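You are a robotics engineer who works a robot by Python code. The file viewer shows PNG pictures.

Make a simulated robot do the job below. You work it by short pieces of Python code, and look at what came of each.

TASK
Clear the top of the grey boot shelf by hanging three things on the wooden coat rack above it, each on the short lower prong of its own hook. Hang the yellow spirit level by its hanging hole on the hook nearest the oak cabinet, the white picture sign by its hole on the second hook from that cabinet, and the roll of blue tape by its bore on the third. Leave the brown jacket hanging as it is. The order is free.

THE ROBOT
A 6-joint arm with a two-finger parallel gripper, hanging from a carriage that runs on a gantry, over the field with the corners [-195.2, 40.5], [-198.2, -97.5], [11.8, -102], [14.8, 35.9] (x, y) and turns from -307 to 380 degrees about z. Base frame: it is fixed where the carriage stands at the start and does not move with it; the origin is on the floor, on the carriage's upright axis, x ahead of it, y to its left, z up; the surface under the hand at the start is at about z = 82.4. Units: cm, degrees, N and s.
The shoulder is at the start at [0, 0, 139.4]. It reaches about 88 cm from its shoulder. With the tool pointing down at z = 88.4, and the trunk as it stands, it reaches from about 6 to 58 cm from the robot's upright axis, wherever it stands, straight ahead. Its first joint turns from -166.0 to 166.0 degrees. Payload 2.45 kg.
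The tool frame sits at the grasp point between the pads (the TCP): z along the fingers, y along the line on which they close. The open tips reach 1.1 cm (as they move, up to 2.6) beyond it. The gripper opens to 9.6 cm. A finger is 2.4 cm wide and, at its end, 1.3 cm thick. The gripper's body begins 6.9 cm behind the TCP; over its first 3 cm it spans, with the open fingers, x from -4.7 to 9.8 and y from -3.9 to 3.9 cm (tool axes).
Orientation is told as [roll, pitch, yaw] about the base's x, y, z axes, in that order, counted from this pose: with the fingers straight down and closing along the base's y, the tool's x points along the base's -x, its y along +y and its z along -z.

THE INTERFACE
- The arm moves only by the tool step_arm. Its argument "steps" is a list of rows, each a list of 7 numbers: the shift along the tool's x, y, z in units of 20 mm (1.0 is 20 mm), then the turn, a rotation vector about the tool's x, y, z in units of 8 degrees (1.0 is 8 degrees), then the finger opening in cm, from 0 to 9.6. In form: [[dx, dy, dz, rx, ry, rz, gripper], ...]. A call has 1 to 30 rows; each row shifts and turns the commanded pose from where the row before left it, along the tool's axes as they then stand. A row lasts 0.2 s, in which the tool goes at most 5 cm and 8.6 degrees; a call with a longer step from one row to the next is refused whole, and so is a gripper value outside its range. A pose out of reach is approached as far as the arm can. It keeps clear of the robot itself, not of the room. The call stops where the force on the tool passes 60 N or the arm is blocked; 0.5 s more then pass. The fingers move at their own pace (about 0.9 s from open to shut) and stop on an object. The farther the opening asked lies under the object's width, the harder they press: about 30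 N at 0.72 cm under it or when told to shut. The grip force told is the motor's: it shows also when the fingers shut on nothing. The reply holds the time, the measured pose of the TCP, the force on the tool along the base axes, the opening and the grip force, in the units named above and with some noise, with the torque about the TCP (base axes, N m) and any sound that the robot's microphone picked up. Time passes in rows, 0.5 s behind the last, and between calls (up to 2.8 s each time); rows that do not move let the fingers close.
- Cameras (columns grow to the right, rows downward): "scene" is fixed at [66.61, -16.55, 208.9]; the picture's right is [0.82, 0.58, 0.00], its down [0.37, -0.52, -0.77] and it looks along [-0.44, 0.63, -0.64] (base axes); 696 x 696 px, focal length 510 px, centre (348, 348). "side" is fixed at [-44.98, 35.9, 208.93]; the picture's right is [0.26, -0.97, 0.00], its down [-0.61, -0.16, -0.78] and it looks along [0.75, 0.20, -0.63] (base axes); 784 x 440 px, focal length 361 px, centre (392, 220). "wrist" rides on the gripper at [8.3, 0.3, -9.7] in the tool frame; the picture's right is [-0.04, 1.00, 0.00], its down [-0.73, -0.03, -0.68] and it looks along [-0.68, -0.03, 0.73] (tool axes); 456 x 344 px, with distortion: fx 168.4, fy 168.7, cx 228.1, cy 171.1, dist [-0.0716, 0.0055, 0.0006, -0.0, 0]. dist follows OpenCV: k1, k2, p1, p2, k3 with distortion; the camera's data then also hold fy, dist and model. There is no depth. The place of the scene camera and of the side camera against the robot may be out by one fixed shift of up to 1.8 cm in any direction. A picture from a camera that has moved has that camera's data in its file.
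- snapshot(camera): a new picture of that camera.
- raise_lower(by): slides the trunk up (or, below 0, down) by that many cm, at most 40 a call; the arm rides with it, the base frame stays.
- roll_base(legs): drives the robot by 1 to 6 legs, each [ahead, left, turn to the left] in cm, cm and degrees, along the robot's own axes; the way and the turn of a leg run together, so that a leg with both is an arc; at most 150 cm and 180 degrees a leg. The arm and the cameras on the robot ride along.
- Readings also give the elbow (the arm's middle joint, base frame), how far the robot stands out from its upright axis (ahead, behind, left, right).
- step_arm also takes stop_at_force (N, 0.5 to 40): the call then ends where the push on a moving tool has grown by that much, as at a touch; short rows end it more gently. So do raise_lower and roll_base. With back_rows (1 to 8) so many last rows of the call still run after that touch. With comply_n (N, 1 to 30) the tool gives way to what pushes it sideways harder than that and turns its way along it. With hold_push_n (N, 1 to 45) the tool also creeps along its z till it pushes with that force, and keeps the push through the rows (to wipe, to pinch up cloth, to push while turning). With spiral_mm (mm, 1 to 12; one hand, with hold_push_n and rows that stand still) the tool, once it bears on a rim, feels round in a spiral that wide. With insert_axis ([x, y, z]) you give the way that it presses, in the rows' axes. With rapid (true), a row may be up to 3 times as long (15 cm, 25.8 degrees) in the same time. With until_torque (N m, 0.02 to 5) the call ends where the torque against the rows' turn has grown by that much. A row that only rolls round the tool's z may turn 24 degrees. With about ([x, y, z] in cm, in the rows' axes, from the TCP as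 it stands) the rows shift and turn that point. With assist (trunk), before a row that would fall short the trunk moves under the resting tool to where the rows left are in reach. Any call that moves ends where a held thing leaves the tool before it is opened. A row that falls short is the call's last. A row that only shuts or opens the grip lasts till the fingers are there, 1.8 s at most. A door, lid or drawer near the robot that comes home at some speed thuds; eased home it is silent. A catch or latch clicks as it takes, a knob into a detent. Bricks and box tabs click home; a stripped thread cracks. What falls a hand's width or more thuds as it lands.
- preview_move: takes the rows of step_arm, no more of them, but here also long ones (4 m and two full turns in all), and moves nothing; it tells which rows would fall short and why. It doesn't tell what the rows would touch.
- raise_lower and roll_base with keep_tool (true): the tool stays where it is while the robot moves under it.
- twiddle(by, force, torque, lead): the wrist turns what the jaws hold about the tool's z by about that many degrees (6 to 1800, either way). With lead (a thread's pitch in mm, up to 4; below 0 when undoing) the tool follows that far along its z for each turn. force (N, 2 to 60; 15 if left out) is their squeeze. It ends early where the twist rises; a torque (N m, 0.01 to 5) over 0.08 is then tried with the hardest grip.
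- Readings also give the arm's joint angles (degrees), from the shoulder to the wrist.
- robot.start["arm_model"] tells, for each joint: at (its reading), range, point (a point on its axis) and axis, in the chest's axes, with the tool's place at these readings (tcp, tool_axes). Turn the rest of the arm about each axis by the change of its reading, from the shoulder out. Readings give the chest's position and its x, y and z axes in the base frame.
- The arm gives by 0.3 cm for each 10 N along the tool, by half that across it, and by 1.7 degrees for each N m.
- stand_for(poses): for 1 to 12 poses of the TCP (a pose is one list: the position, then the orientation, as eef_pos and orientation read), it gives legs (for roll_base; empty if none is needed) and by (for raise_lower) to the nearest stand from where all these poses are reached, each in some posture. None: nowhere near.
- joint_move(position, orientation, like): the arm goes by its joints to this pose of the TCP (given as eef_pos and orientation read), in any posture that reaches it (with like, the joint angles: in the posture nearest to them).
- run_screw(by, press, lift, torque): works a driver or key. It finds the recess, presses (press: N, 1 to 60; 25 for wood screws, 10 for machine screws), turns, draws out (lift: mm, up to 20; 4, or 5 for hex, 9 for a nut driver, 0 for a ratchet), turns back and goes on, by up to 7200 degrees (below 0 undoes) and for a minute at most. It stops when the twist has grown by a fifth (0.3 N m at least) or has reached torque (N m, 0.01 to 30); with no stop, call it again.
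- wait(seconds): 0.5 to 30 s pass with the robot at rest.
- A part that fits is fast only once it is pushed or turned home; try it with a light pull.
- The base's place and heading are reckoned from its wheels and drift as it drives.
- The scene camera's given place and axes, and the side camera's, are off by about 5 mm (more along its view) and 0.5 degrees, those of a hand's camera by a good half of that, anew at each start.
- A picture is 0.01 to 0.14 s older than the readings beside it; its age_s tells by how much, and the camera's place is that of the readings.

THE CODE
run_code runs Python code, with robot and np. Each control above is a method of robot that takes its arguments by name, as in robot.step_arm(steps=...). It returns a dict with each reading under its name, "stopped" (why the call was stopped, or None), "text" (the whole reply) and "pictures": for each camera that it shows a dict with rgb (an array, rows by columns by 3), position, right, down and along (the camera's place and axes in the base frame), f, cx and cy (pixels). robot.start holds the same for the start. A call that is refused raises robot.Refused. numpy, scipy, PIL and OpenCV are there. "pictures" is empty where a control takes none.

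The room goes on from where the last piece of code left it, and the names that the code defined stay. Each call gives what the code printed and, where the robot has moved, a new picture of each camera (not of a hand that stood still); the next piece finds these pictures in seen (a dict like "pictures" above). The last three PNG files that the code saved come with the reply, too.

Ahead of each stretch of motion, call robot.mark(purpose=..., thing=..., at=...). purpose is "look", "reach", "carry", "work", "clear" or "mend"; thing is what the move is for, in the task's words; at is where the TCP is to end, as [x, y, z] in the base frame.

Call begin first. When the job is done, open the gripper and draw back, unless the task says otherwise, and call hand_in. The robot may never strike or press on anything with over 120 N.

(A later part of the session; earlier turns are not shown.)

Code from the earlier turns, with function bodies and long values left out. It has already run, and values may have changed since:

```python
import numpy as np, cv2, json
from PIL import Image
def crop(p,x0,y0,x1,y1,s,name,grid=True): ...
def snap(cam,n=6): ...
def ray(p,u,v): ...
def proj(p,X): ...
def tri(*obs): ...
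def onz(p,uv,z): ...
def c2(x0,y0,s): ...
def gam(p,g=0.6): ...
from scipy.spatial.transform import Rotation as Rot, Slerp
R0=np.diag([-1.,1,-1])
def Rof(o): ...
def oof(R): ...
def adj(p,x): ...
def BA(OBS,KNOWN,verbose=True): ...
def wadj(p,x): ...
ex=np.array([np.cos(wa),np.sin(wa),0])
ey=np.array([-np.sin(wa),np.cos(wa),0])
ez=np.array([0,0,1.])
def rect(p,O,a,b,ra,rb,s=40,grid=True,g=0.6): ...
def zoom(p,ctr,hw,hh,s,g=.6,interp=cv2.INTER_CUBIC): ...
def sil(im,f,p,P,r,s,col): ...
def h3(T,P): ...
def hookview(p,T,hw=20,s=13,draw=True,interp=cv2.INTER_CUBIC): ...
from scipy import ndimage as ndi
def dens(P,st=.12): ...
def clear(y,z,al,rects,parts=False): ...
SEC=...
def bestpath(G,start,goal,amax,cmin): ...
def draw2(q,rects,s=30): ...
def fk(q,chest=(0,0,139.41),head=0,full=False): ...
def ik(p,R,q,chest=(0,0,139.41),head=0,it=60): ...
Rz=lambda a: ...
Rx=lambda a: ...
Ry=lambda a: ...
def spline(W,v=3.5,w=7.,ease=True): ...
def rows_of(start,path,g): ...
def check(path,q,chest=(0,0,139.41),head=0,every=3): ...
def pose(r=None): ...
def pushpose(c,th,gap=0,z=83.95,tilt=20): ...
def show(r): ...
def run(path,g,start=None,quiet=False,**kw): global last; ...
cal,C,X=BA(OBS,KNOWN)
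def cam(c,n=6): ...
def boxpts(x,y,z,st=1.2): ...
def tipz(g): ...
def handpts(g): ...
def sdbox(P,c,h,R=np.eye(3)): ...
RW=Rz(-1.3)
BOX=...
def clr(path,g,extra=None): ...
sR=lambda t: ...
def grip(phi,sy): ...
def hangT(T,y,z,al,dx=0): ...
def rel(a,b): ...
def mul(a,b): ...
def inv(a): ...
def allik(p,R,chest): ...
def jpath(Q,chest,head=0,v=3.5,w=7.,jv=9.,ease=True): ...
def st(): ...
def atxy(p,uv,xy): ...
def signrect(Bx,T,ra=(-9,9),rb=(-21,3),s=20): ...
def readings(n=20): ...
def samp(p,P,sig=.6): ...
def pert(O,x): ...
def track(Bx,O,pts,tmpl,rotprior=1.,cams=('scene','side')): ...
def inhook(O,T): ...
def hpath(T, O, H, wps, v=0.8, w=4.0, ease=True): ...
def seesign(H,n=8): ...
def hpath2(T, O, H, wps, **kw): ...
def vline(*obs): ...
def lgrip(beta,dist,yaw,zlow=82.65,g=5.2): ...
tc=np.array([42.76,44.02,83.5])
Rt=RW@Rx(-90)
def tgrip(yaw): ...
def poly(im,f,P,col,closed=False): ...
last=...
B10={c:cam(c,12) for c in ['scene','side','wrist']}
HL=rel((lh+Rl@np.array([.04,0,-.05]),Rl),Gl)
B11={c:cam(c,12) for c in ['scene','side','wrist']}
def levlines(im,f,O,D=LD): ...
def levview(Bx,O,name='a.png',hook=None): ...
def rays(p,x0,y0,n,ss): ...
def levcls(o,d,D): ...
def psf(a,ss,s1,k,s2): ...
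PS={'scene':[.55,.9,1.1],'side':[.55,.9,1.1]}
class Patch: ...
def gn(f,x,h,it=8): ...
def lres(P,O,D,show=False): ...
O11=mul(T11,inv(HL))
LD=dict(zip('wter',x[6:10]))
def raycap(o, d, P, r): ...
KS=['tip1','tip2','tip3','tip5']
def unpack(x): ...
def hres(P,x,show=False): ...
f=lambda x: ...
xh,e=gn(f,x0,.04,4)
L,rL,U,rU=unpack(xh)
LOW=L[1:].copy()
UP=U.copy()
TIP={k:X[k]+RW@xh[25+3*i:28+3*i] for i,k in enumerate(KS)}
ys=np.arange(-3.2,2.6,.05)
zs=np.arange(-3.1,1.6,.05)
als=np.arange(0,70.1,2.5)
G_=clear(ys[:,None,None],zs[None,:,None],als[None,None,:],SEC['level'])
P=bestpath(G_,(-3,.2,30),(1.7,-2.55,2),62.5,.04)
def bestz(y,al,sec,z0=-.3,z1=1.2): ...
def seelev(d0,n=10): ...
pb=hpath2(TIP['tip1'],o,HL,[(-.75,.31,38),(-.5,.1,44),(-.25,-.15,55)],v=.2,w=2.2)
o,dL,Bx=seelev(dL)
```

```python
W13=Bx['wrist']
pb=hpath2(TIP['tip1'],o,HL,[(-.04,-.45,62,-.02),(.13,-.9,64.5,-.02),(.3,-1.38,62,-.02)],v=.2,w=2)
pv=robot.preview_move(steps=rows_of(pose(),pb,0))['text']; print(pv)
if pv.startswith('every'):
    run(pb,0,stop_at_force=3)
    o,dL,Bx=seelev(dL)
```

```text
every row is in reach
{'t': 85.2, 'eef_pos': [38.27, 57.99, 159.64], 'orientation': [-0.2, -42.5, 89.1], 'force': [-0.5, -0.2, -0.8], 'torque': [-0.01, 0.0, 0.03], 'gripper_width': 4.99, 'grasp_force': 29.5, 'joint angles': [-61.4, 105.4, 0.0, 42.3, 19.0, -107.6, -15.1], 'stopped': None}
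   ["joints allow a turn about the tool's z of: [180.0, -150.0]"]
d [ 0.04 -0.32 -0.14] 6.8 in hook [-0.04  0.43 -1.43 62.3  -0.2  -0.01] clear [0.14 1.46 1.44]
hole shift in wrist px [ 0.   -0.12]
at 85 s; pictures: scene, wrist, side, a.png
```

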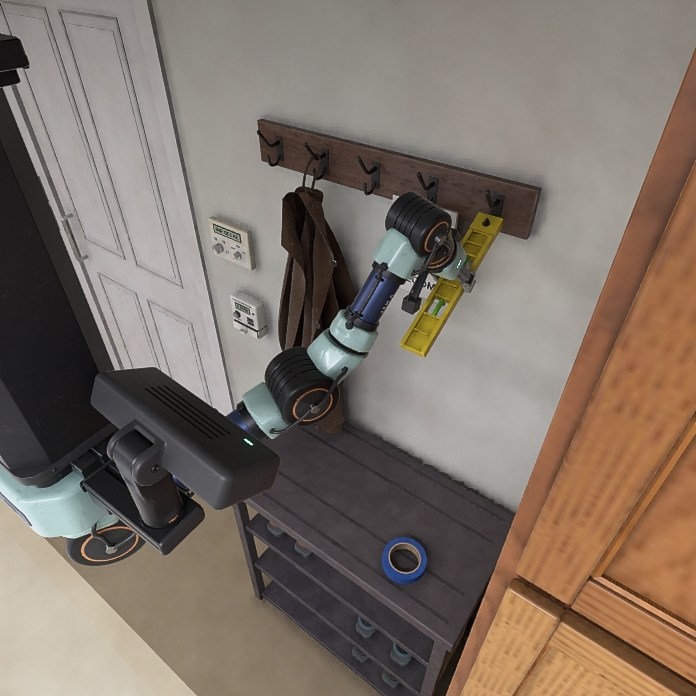

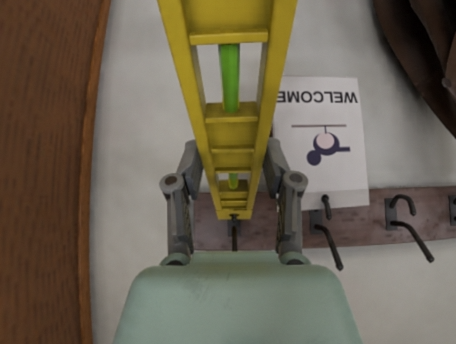

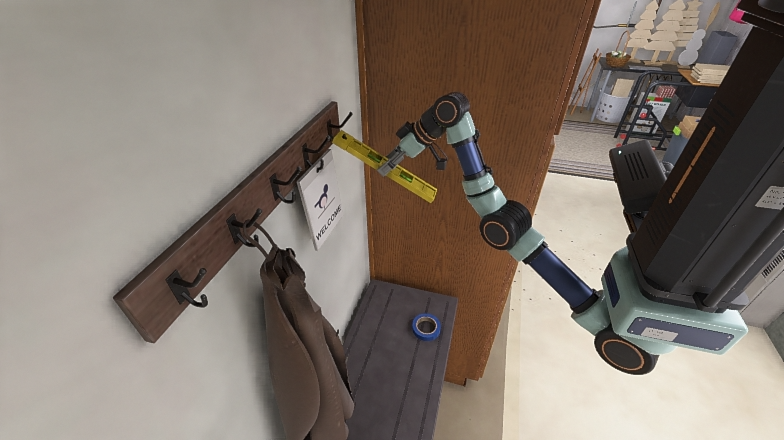

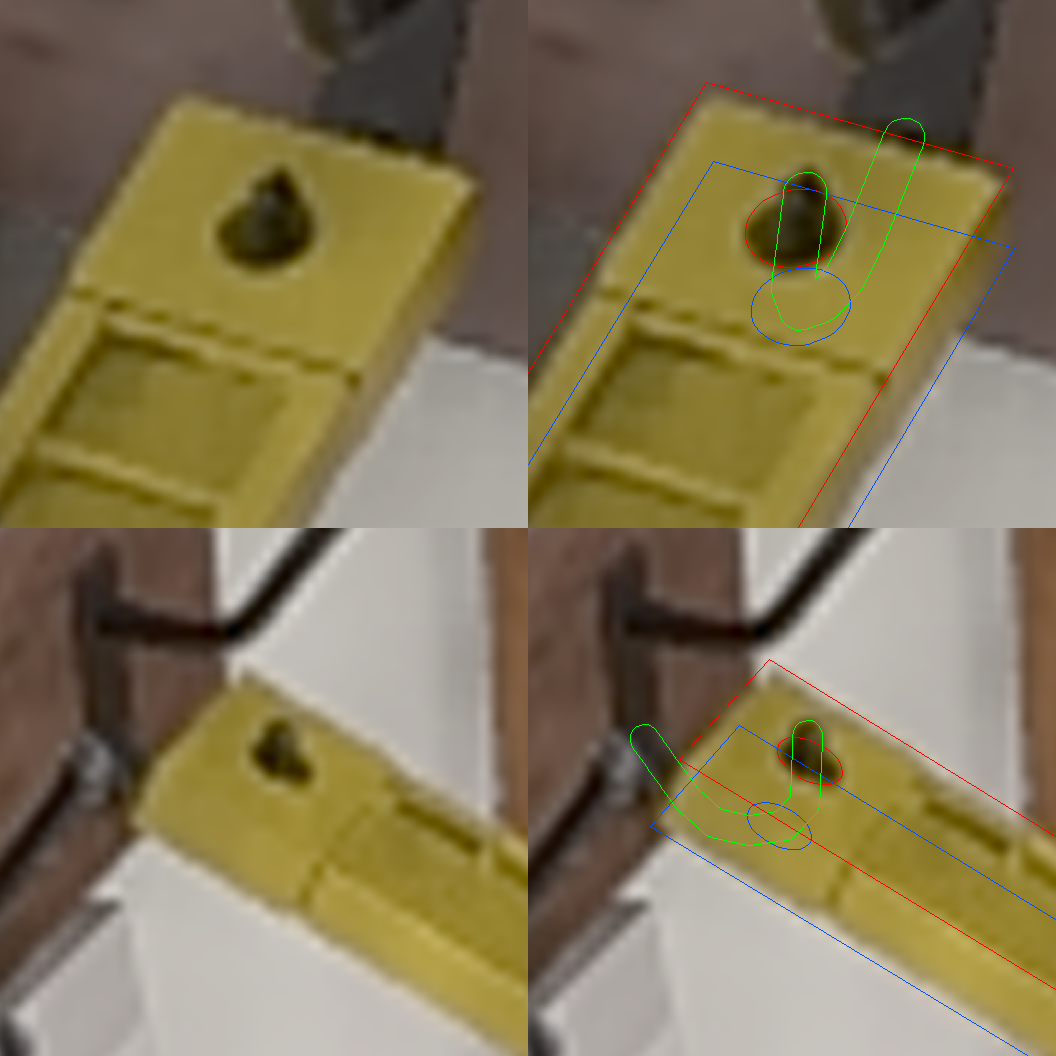

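```python
W14=Bx['wrist']
pb=hpath2(TIP['tip1'],o,HL,[(.58,-1.72,54),(.8,-1.95,44),(1.06,-2.16,34)],v=.2,w=2.4)
run(pb,0,stop_at_force=3.5)
o,dL,Bx=seelev(dL)
h=inhook(o,TIP['tip1'])
if not last['stopped'] and h[1]>.8:
    pb=hpath2(TIP['tip1'],o,HL,[(1.3,-2.27,22),(1.55,-2.36,11),(1.75,-2.45,1.5)],v=.2,w=2.6)
    print(clr(pb,7))
    run(pb,0,stop_at_force=3.5)
    o,dL,Bx=seelev(dL)
```

```text
{'t': 88.5, 'eef_pos': [38.39, 60.85, 154.88], 'orientation': [0.3, -63.6, 88.4], 'force': [-0.4, 0.1, -1.4], 'torque': [-0.02, 0.0, -0.03], 'gripper_width': 4.99, 'grasp_force': 29.8, 'joint angles': [-60.4, 82.1, 0.0, 75.1, 25.2, -95.9, -10.5], 'stopped': "stopped in row 12: the force on the tool changed by as much as was asked; the commanded pose now lies on the row's line, as far along as the tool got"}
   ["joints allow a turn about the tool's z of: [180.0, -160.0]", "stopped in row 12: the force on the tool changed by as much as was asked; the commanded pose now lies on the row's line, as far along as the tool got"]
d [-0.03 -0.29 -0.15] 6.3 in hook [ 0.04  0.78 -1.97 41.2   0.22  0.06] clear [0.17 1.65 1.29]
hole shift in wrist px [0. 0.]
at 89 s; pictures: scene, wrist, side, a.png
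```

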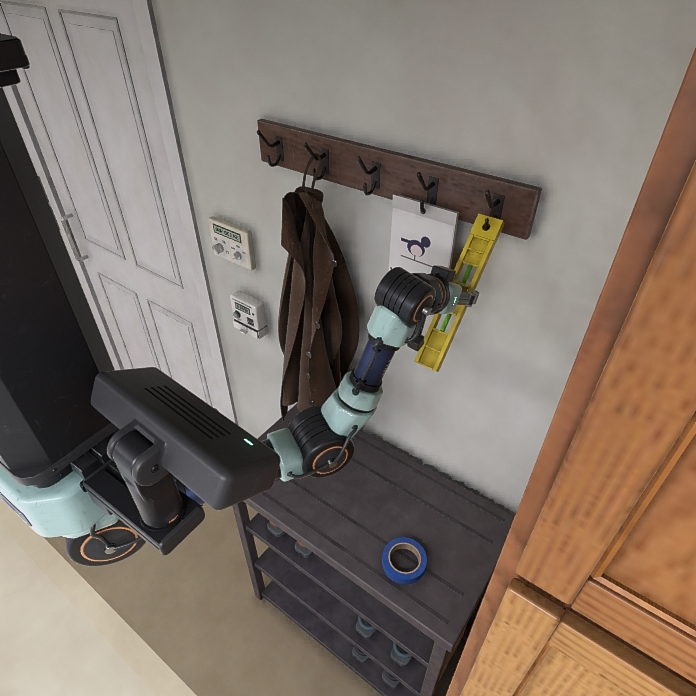

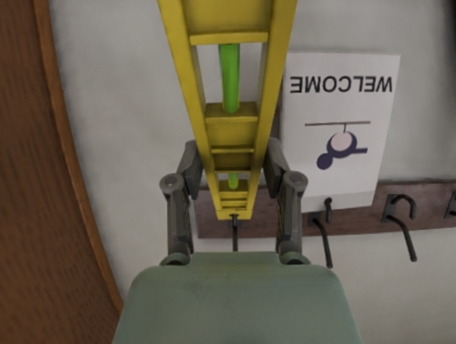

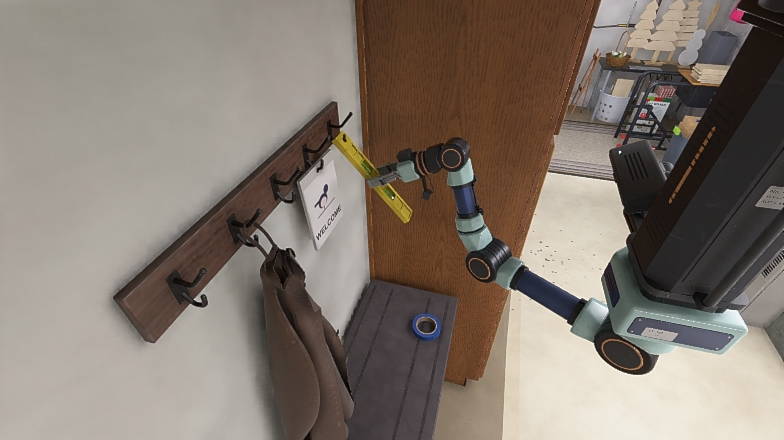

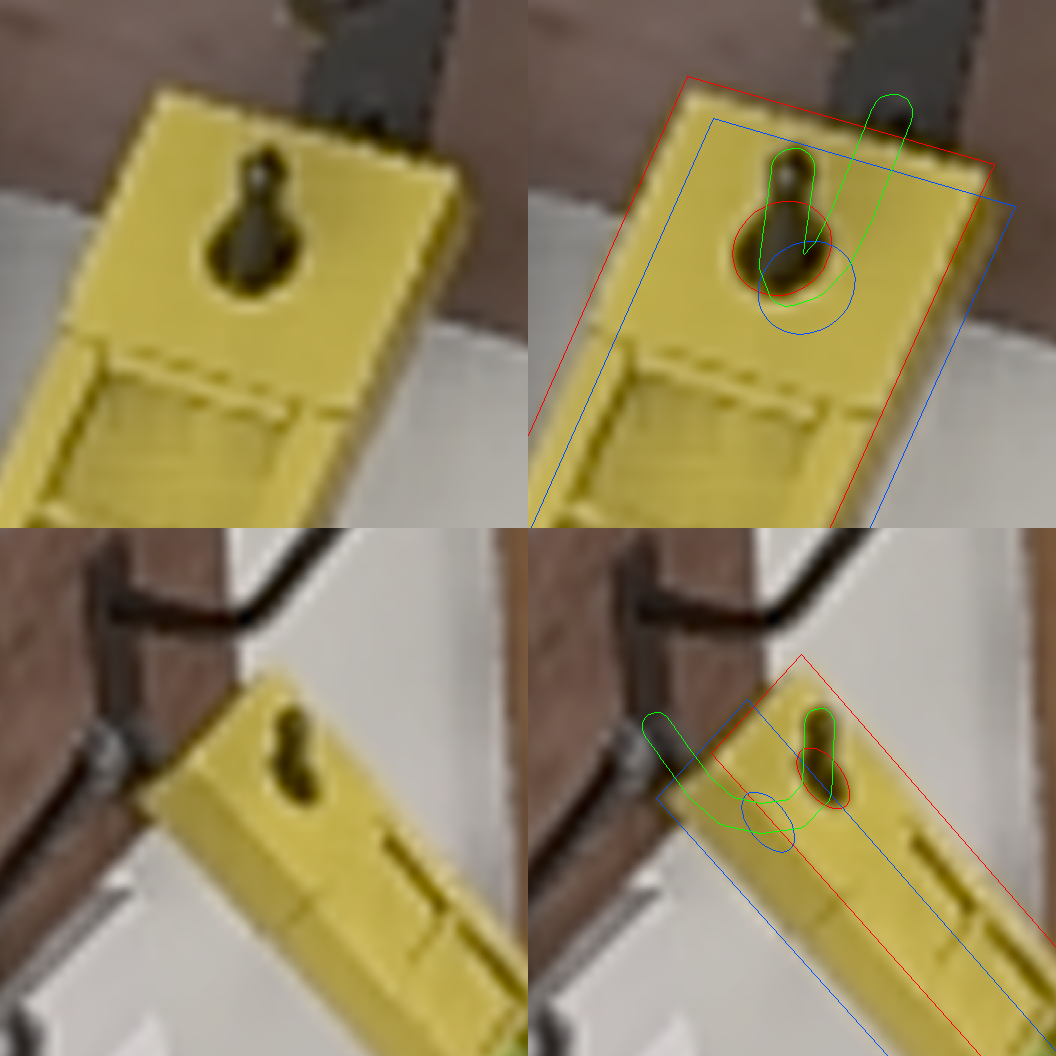

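```python
W15=Bx['wrist']
pb=hpath2(TIP['tip1'],o,HL,[(1.05,-2.14,33),(1.33,-2.26,21)],v=.2,w=1.7)
run(pb,0,stop_at_force=5)
o,dL,Bx=seelev(dL)
h=inhook(o,TIP['tip1'])
if not last['stopped'] and h[1]>1.1:
    pb=hpath2(TIP['tip1'],o,HL,[(1.55,-2.36,11),(1.75,-2.45,1.5)],v=.2,w=2)
    print(clr(pb,7))
    run(pb,0,stop_at_force=5)
    o,dL,Bx=seelev(dL)
```

```text
{'t': 90.1, 'eef_pos': [38.33, 61.81, 154.2], 'orientation': [-0.1, -68.6, 88.8], 'force': [-0.2, 1.8, -0.5], 'torque': [-0.17, -0.03, -0.02], 'gripper_width': 4.99, 'grasp_force': 29.7, 'joint angles': [-60.5, 78.2, 0.0, 78.7, 26.0, -90.8, -10.7], 'stopped': "stopped in row 5: the force on the tool changed by as much as was asked; the commanded pose now lies on the row's line, as far along as the tool got"}
   ["joints allow a turn about the tool's z of: [180.0, -160.0]", "stopped in row 5: the force on the tool changed by as much as was asked; the commanded pose now lies on the row's line, as far along as the tool got"]
d [-0.01 -0.34 -0.27] 6.4 in hook [-0.05  0.86 -1.92 36.2   0.07 -0.02] clear [0.09 1.57 1.3 ]
hole shift in wrist px [ 0.   -0.75]
at 90 s; pictures: scene, wrist, side, a.png
```

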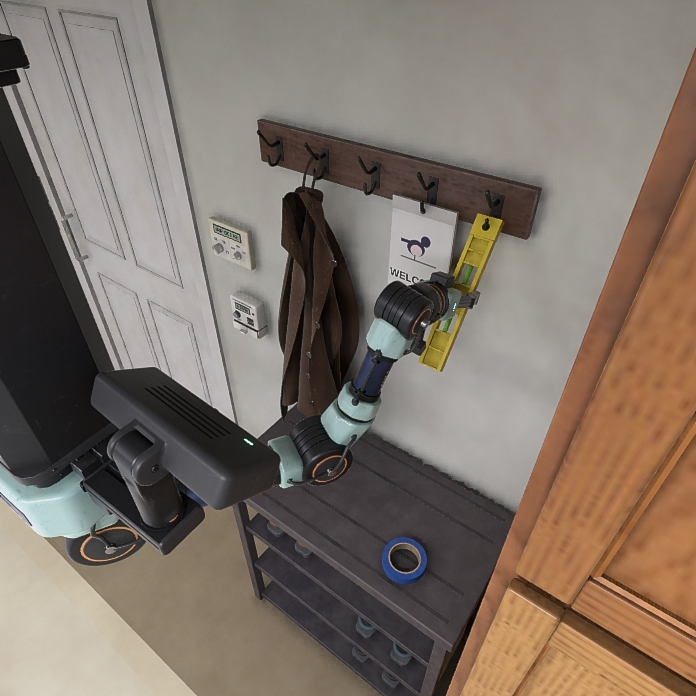

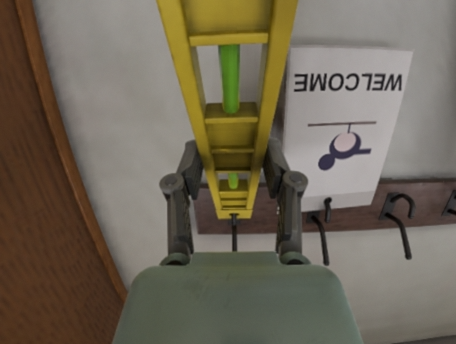

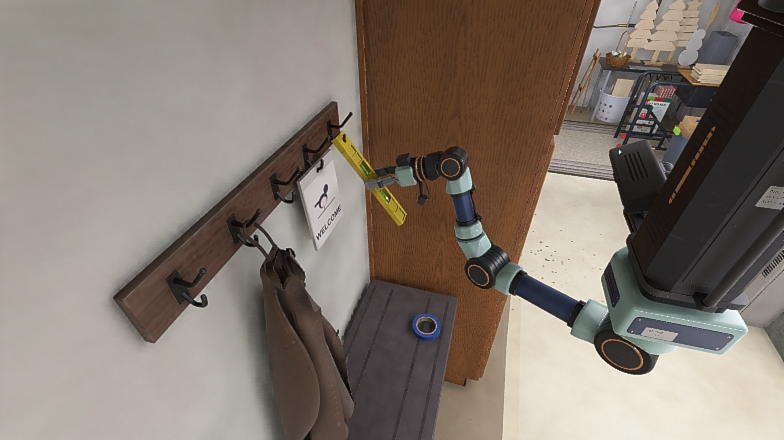

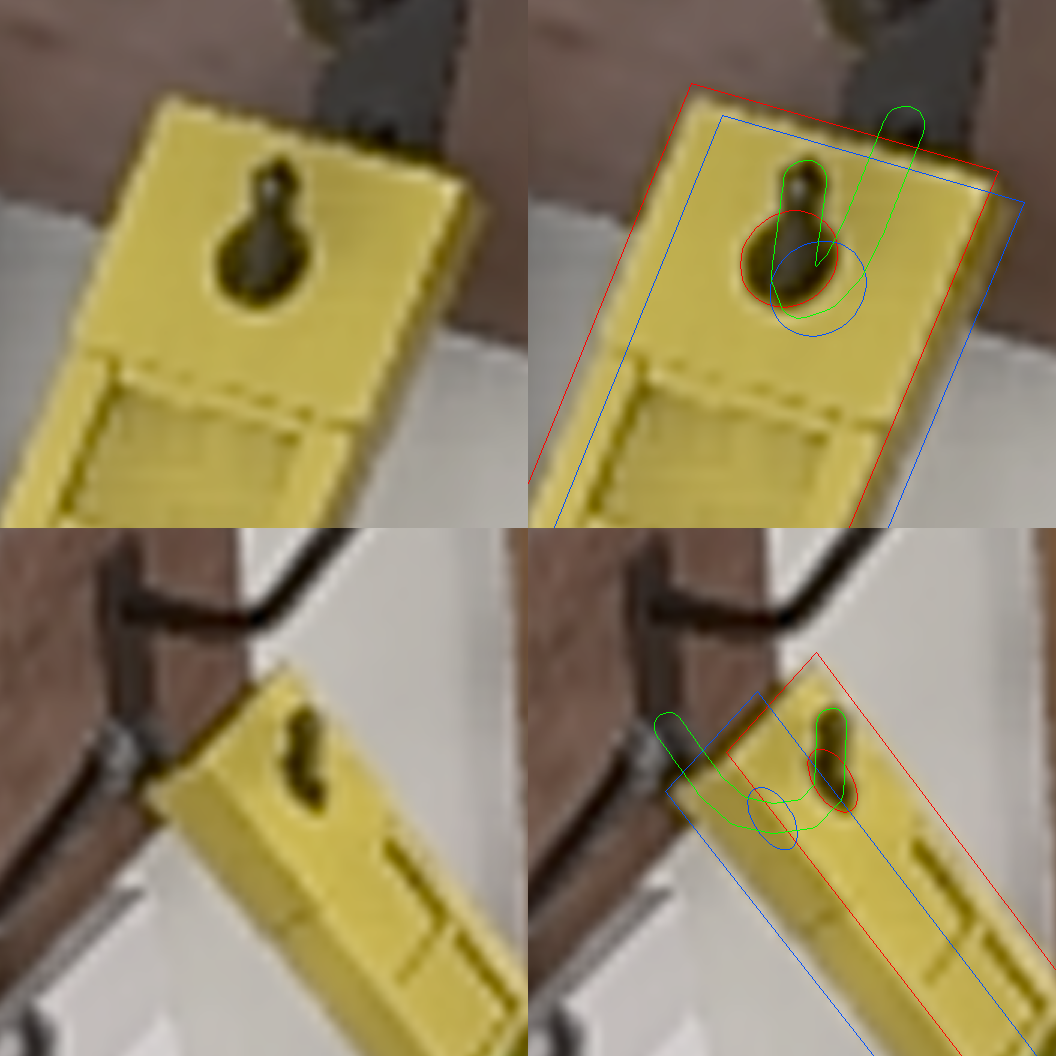

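```python
print([(a,round(float(clear(*a,SEC['level'])),2)) for a in[(1.02,-2.0,35),(1.2,-2.1,29),(1.4,-2.18,21),(1.65,-2.28,11),(1.8,-2.36,1.5)]])
o_=(o[0]-.12*ey,o[1])
pb=hpath2(TIP['tip1'],o_,HL,[(1.02,-2.0,35),(1.2,-2.1,29),(1.4,-2.19,21)],v=.15,w=1.7)
run(pb,0,stop_at_force=5)
o,dL,Bx=seelev(dL)
```

```text
[((1.02, -2.0, 35), 0.06), ((1.2, -2.1, 29), 0.07), ((1.4, -2.18, 21), 0.11), ((1.65, -2.28, 11), 0.12), ((1.8, -2.36, 1.5), 0.15)]
{'t': 93.0, 'eef_pos': [38.61, 65.38, 151.91], 'orientation': [-2.5, -84.2, 91.3], 'force': [-1.0, -2.2, -1.1], 'torque': [0.14, -0.05, 0.03], 'gripper_width': 4.99, 'grasp_force': 29.6, 'joint angles': [-61.5, 68.2, 0.0, 81.6, 29.2, -69.0, -14.5], 'stopped': None}
   ["joints allow a turn about the tool's z of: [180.0, -150.0]"]
d [-0.09 -0.39 -0.21] 7.4 in hook [ 0.01  1.4  -2.03 20.59 -0.18  0.02] clear [-0.03  1.63  1.12]
hole shift in wrist px [ 0.12 -0.62]
at 93 s; pictures: scene, wrist, side, a.png
```

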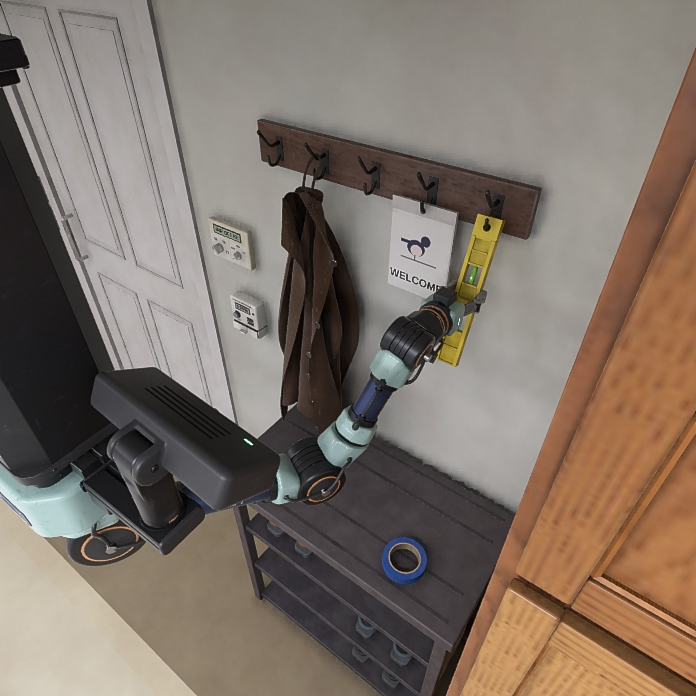

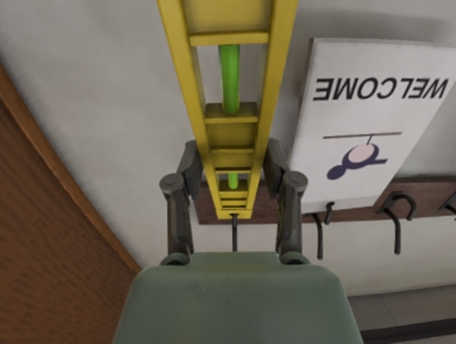

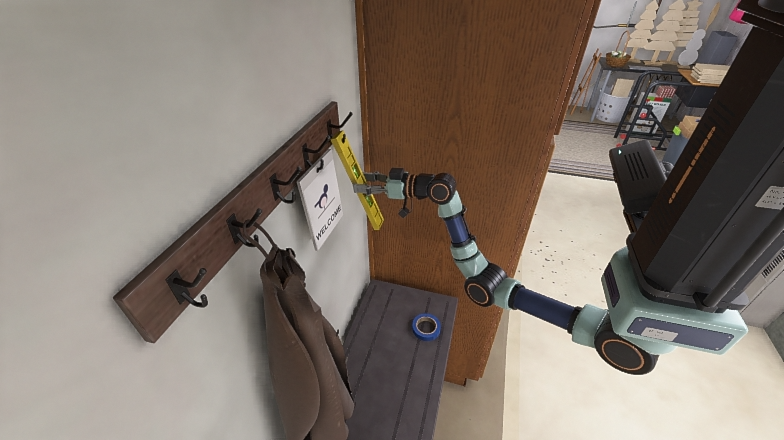

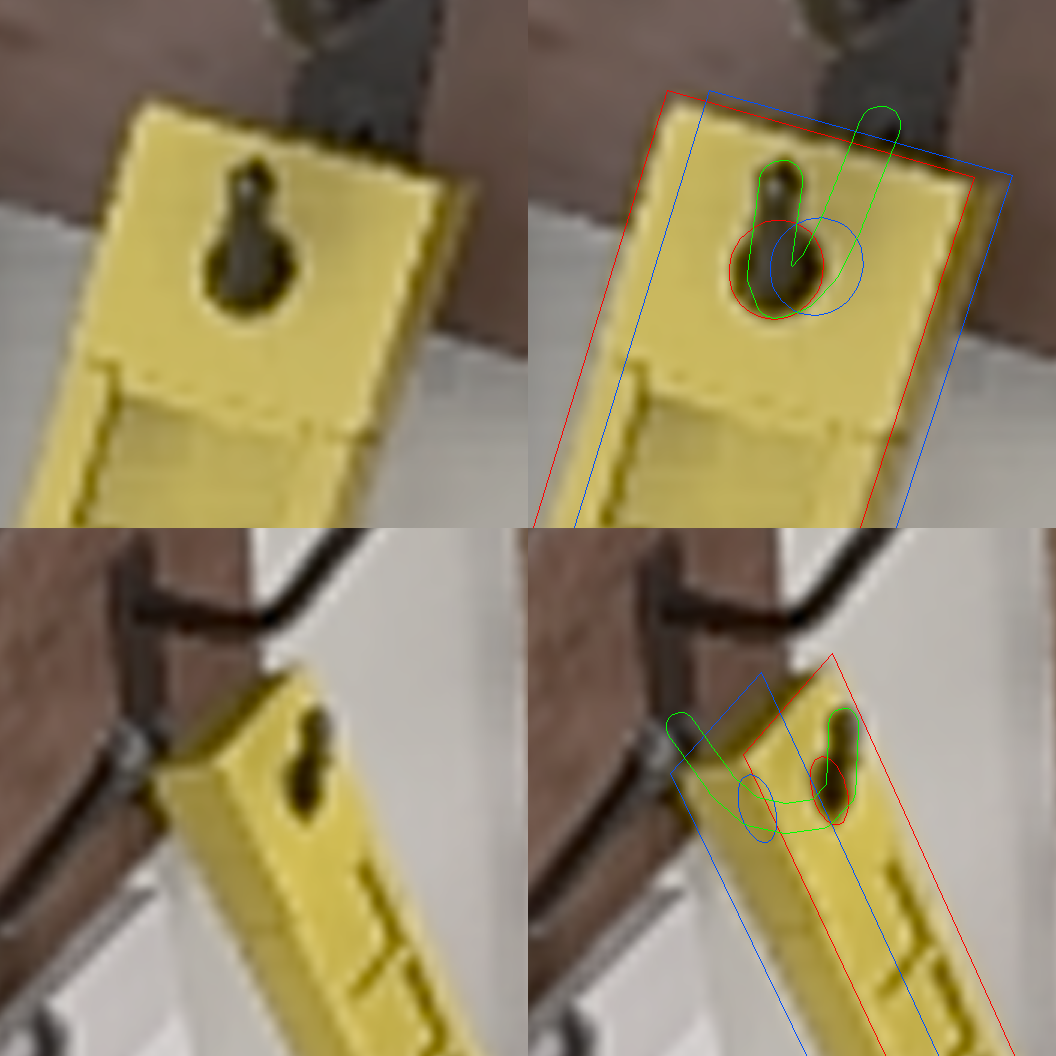

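```python
o_=(o[0]+.1*ey,o[1])
pb=hpath2(TIP['tip1'],o_,HL,[(1.56,-2.2,12),(1.75,-2.36,1.5)],v=.15,w=1.9)
run(pb+[pb[-1]]*2,0,stop_at_force=5)
o,dL,Bx=seelev(dL)
```

```text
{'t': 96.2, 'eef_pos': [38.6, 69.84, 150.23], 'orientation': [179.3, -76.8, -90.9], 'force': [-0.4, -0.1, 3.0], 'torque': [0.05, 0.04, -0.05], 'gripper_width': 4.99, 'grasp_force': 29.9, 'joint angles': [-63.9, 62.3, 0.0, 72.8, 40.9, -38.1, -28.2], 'stopped': None}
   ['mean force: [0.1, 0.02, 2.74]', "joints allow a turn about the tool's z of: [200.0, -140.0]"]
d [-0.08 -0.32 -0.15] 8.3 in hook [ 0.02  1.71 -2.25  1.6   0.27 -0.28] clear [0.15 1.98 1.41]
hole shift in wrist px [ 0.12 -0.38]
at 96 s; pictures: scene, wrist, side, a.png
```

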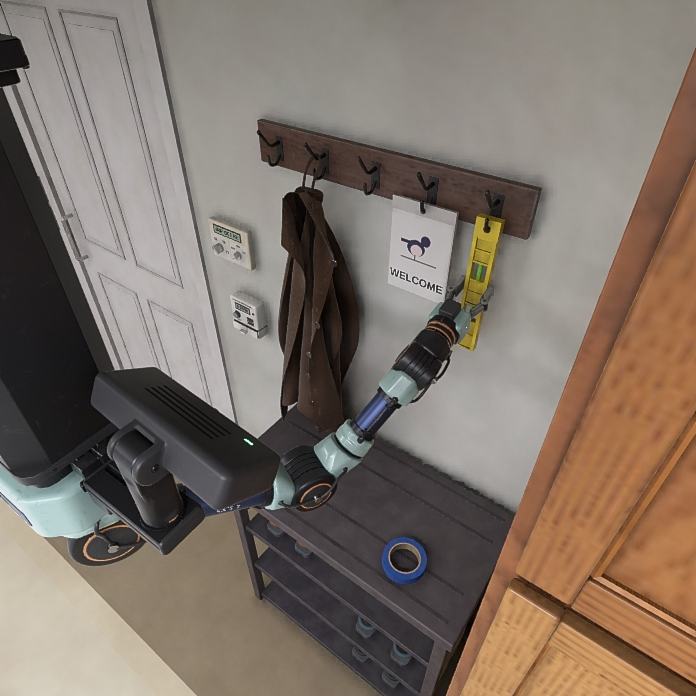

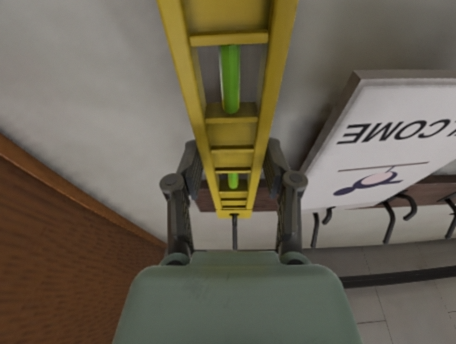

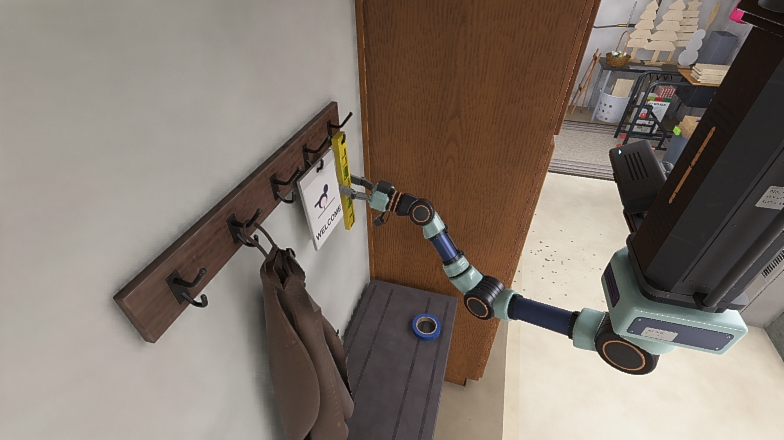

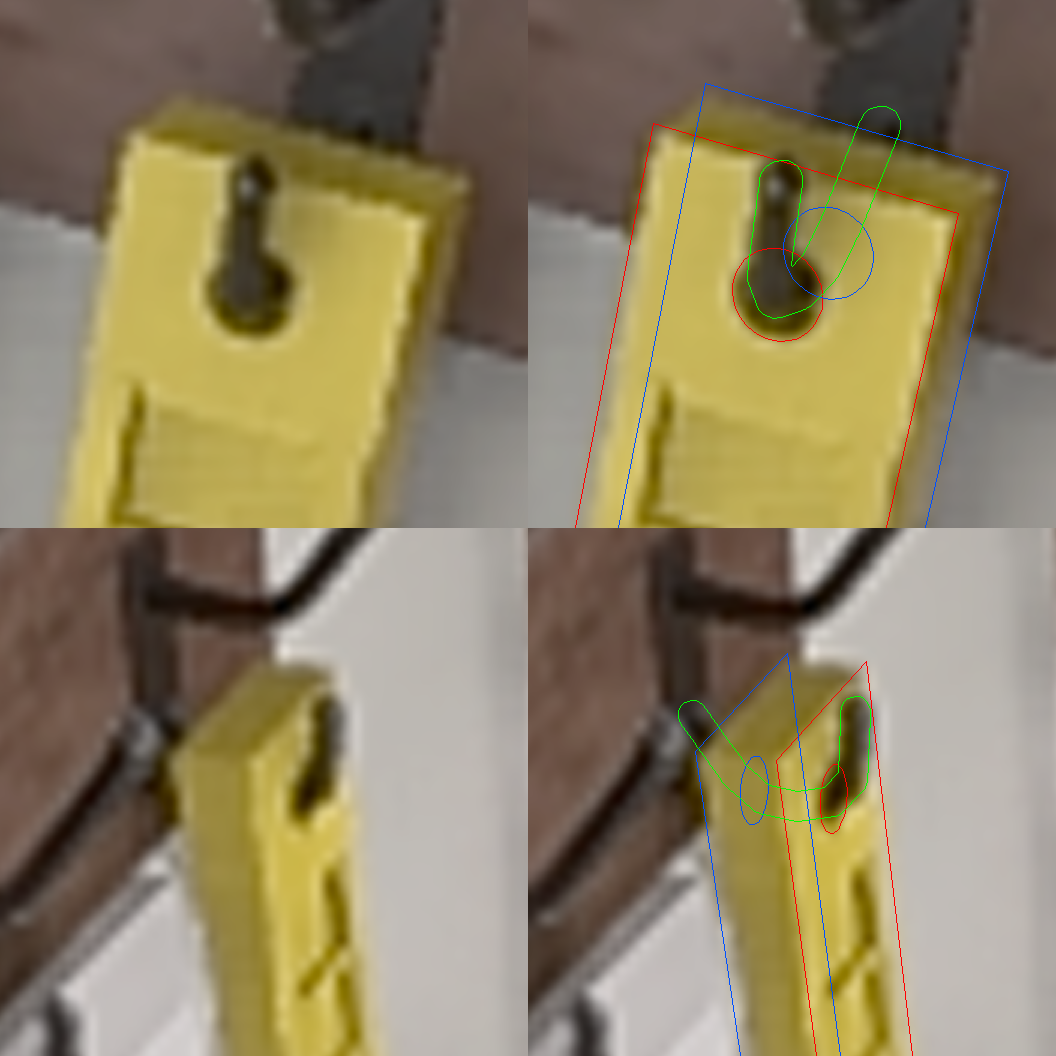

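```python
BOX['hlevel']=(TIP['tip1']+1.7*ey-16*ez,np.array([2.6,1.2,16]),RW)
p0,Rc=pose(); pe=p0-6*ey-1*ez
robot.mark(purpose='clear',thing='yellow spirit level',at=pe.tolist())
out=[(p0,Rc)]*3+spline([(p0,Rc),(pe,Rc)],v=2.5)
run(out,np.interp(np.arange(len(out)),[0,2],[5.8,7.6]))
tcr=tc+[.12,.28,.1]
Gt=(np.r_[(tcr-4.72*ey)[:2],85.17],RW@Rz(180)@R0); preT=(Gt[0]+[0,0,6],Gt[1])
pa=spline([pose(),(np.array([40,52,125.]),Slerp([0,1],Rot.from_matrix([Rc,Gt[1]]))(.42).as_matrix()),preT],v=4.5,w=8)
q0,ch,hd=st(); check(pa,q0,ch,hd,every=4); cl=clr(pa,7.6); print(cl)
pv=robot.preview_move(steps=rows_of(pose(),pa+[Gt],5))['text']; print(pv)
if pv.startswith('every') and min(cl[k][0] for k in cl)>1.4:
    robot.mark(purpose='reach',thing='roll of blue tape',at=Gt[0].tolist())
    run(pa,np.interp(np.arange(len(pa)),[3,10],[7.6,4.6]))
    B16={c:cam(c,12) for c in ['scene','side','wrist']}
    Image.fromarray(rect(B16['wrist'],tcr+[0,0,1.2],ex,ey,(-7,7),(-7,7),65,g=.8)).save('b.png')
```

```text
{'t': 99.7, 'eef_pos': [38.72, 63.71, 148.98], 'orientation': [179.3, -76.8, -90.9], 'force': [0.6, -0.6, 1.3], 'torque': [0.0, 0.02, 0.0], 'gripper_width': 7.63, 'grasp_force': 0.1, 'joint angles': [-60.9, 54.1, 0.0, 89.8, 38.6, -46.1, -22.0], 'stopped': None}
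   ["joints allow a turn about the tool's z of: [190.0, -150.0]"]
0 [ 38.8  63.1 147.9] [-60.  53.  91.  41. -49. -25.] err0.00 dq3 elb [ 28.  23. 121.] wr [ 39.  41. 143.]
4 [ 39.4  56.8 135.6] [-51.  46.  95.  56. -75. -47.] err0.00 dq7 elb [ 31.  19. 117.] wr [ 45.  36. 139.]
8 [ 40.2  50.8 122.1] [-46.  42.  92.  53. -98. -70.] err0.00 dq6 elb [ 31.  16. 115.] wr [ 48.  34. 134.]
12 [ 41.2  45.4 108.4] [ -48.   38.   85.   34. -111.  -96.] err0.00 dq7 elb [ 29.  15. 114.] wr [ 48.  35. 127.]
16 [42.4 40.6 94.6] [ -53.   32.   75.    7. -106. -120.] err0.00 dq7 elb [ 26.  15. 111.] wr [ 44.  39. 117.]
18 [42.8 39.6 91.2] [ -55.   31.   70.    0. -101. -124.] err0.00 dq2 elb [ 25.  15. 111.] wr [ 43.  40. 113.]
max dq 7
{'shelf': (7.1, 18), 'wall': (10.9, 0), 'cab': (9.1, 9), 'jacket': (24.5, 0), 'hooks': (13.4, 0), 'hsign': (5.3, 0), 'tape': (4.8, 18), 'hlevel': (5.5, 0)}
every row is in reach
{'t': 104.3, 'eef_pos': [42.85, 39.86, 91.36], 'orientation': [0.0, 0.4, 179.1], 'force': [-0.5, 0.0, -0.4], 'torque': [0.0, -0.01, 0.01], 'gripper_width': 4.54, 'grasp_force': 0.1, 'joint angles': [-55.1, 31.4, 0.0, 69.9, -0.3, -101.2, -123.9], 'stopped': None}
   ["joints allow a turn about the tool's z of: [290.0, -40.0]"]
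at 104 s; pictures: scene, wrist, side, b.png
```

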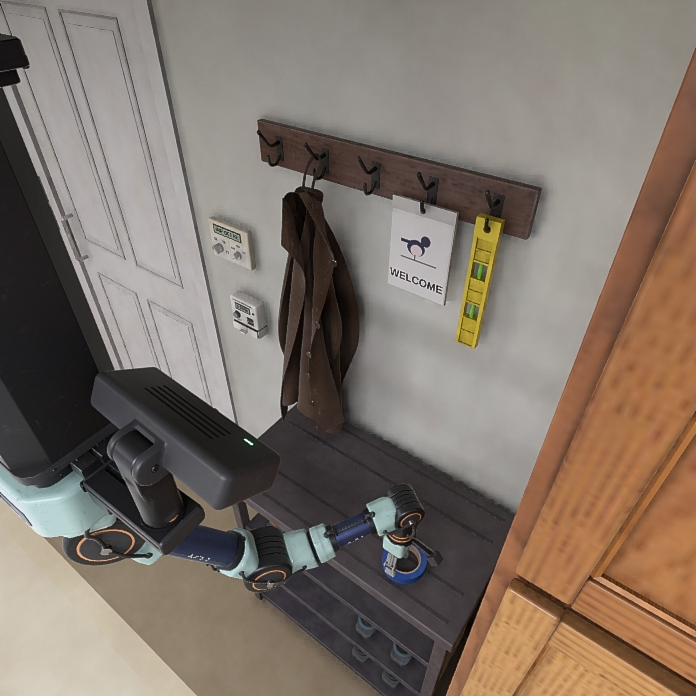

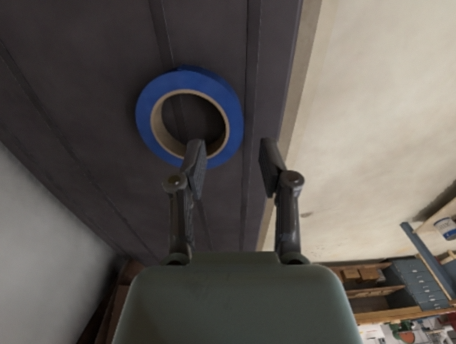

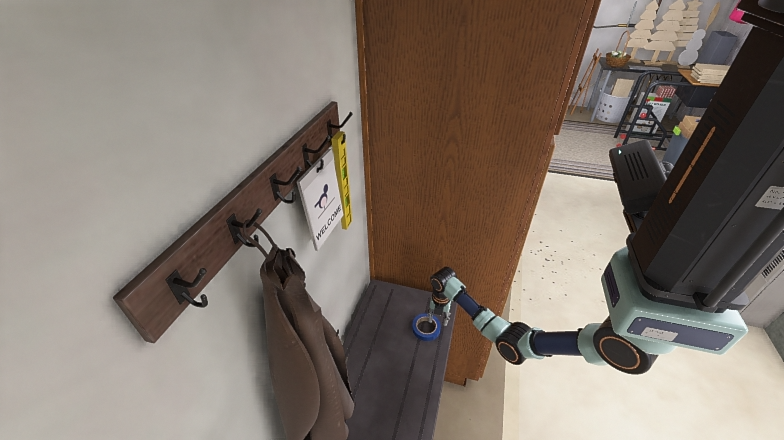

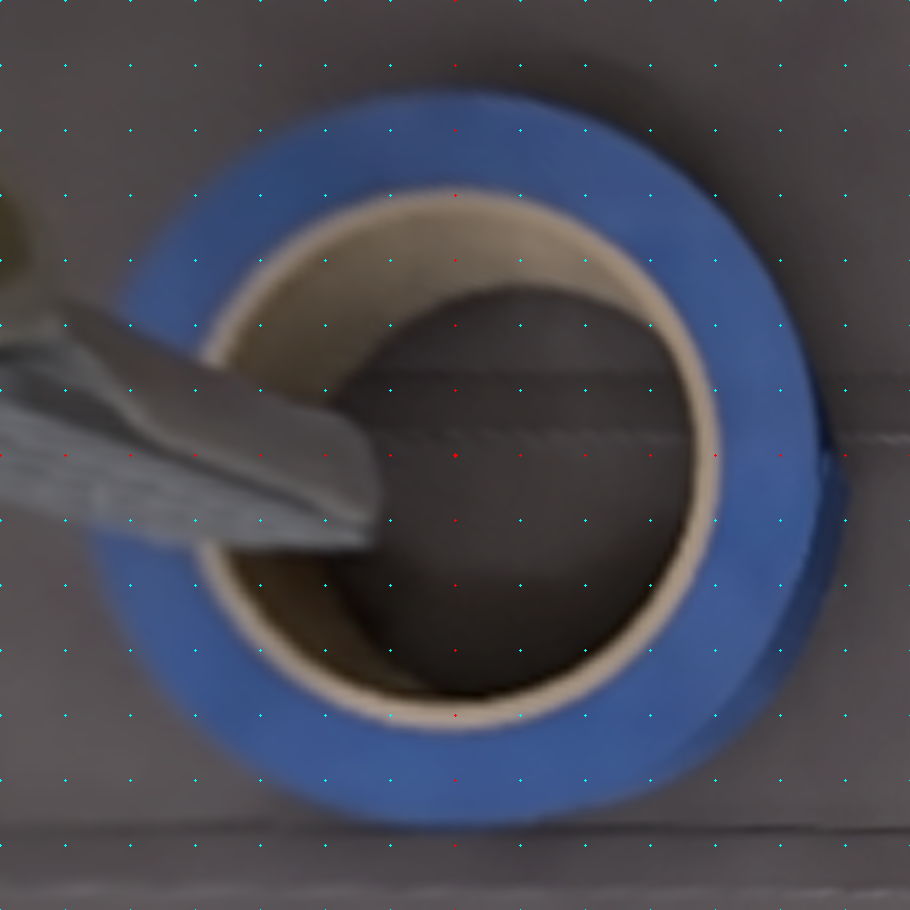

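```python
tcr=tcr+[-.06,-.05,0]; Gt=(np.r_[(tcr-4.72*ey)[:2],85.17],RW@Rz(180)@R0)
run(spline([pose(),(Gt[0]+[0,0,1],Gt[1])],v=2.2),4.0,quiet=True)
run(spline([pose(),Gt],v=.8),4.0,stop_at_force=4)
run([pose()],0); Gt2=pose(); B17={c:cam(c,10) for c in ['scene','side','wrist']}
if 1.5<last['gripper_width']<2.5:
    robot.mark(purpose='carry',thing='roll of blue tape',at=[10.9,71,156])
    up=(Gt2[0]+[0,0,4],Gt2[1])
    run(spline([pose(),up],v=1.8),0)
    B18={c:cam(c,10) for c in ['scene','side','wrist']}; T18=pose()
    Ot=(tcr+3.8*ey,Rt); HT=rel(Ot,Gt2); O=mul(T18,inv(HT))
    Image.fromarray(np.hstack([rect(b['wrist'],o_[0]+o_[1]@np.array([0,-1.2,-3.8]),o_[1][:,0],o_[1][:,2],(-7,7),(-7,7),42,g=.8) for b,o_ in((B17,Ot),(B18,O))])).save('b.png')
```

```text
{'t': 106.7, 'eef_pos': [43.03, 39.38, 85.08], 'orientation': [-0.2, -0.1, 178.4], 'force': [-0.2, 0.8, 0.0], 'torque': [0.0, -0.04, 0.01], 'gripper_width': 3.96, 'grasp_force': 0.2, 'joint angles': [-54.7, 31.4, 0.0, 58.3, 0.2, -89.7, -123.8], 'stopped': None}
   ["joints allow a turn about the tool's z of: [290.0, -40.0]"]
{'t': 107.5, 'eef_pos': [43.03, 39.4, 85.1], 'orientation': [0.3, 0.3, 178.5], 'force': [-0.5, 0.0, -0.5], 'torque': [-0.01, -0.04, 0.03], 'gripper_width': 1.94, 'grasp_force': 29.5, 'joint angles': [-54.9, 31.5, 0.0, 58.1, -0.3, -89.7, -123.6], 'stopped': None}
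   ['mean force: [-0.26, 0.09, 0.28]', "joints allow a turn about the tool's z of: [290.0, -40.0]"]
{'t': 109.0, 'eef_pos': [42.84, 39.34, 89.07], 'orientation': [0.3, 0.2, 178.6], 'force': [0.9, 0.1, -0.9], 'torque': [-0.07, -0.03, 0.01], 'gripper_width': 1.94, 'grasp_force': 29.9, 'joint angles': [-54.9, 31.0, 0.0, 66.5, -0.3, -97.7, -123.7], 'stopped': None}
   ["joints allow a turn about the tool's z of: [290.0, -40.0]"]
at 109 s; pictures: scene, wrist, side, b.png
```

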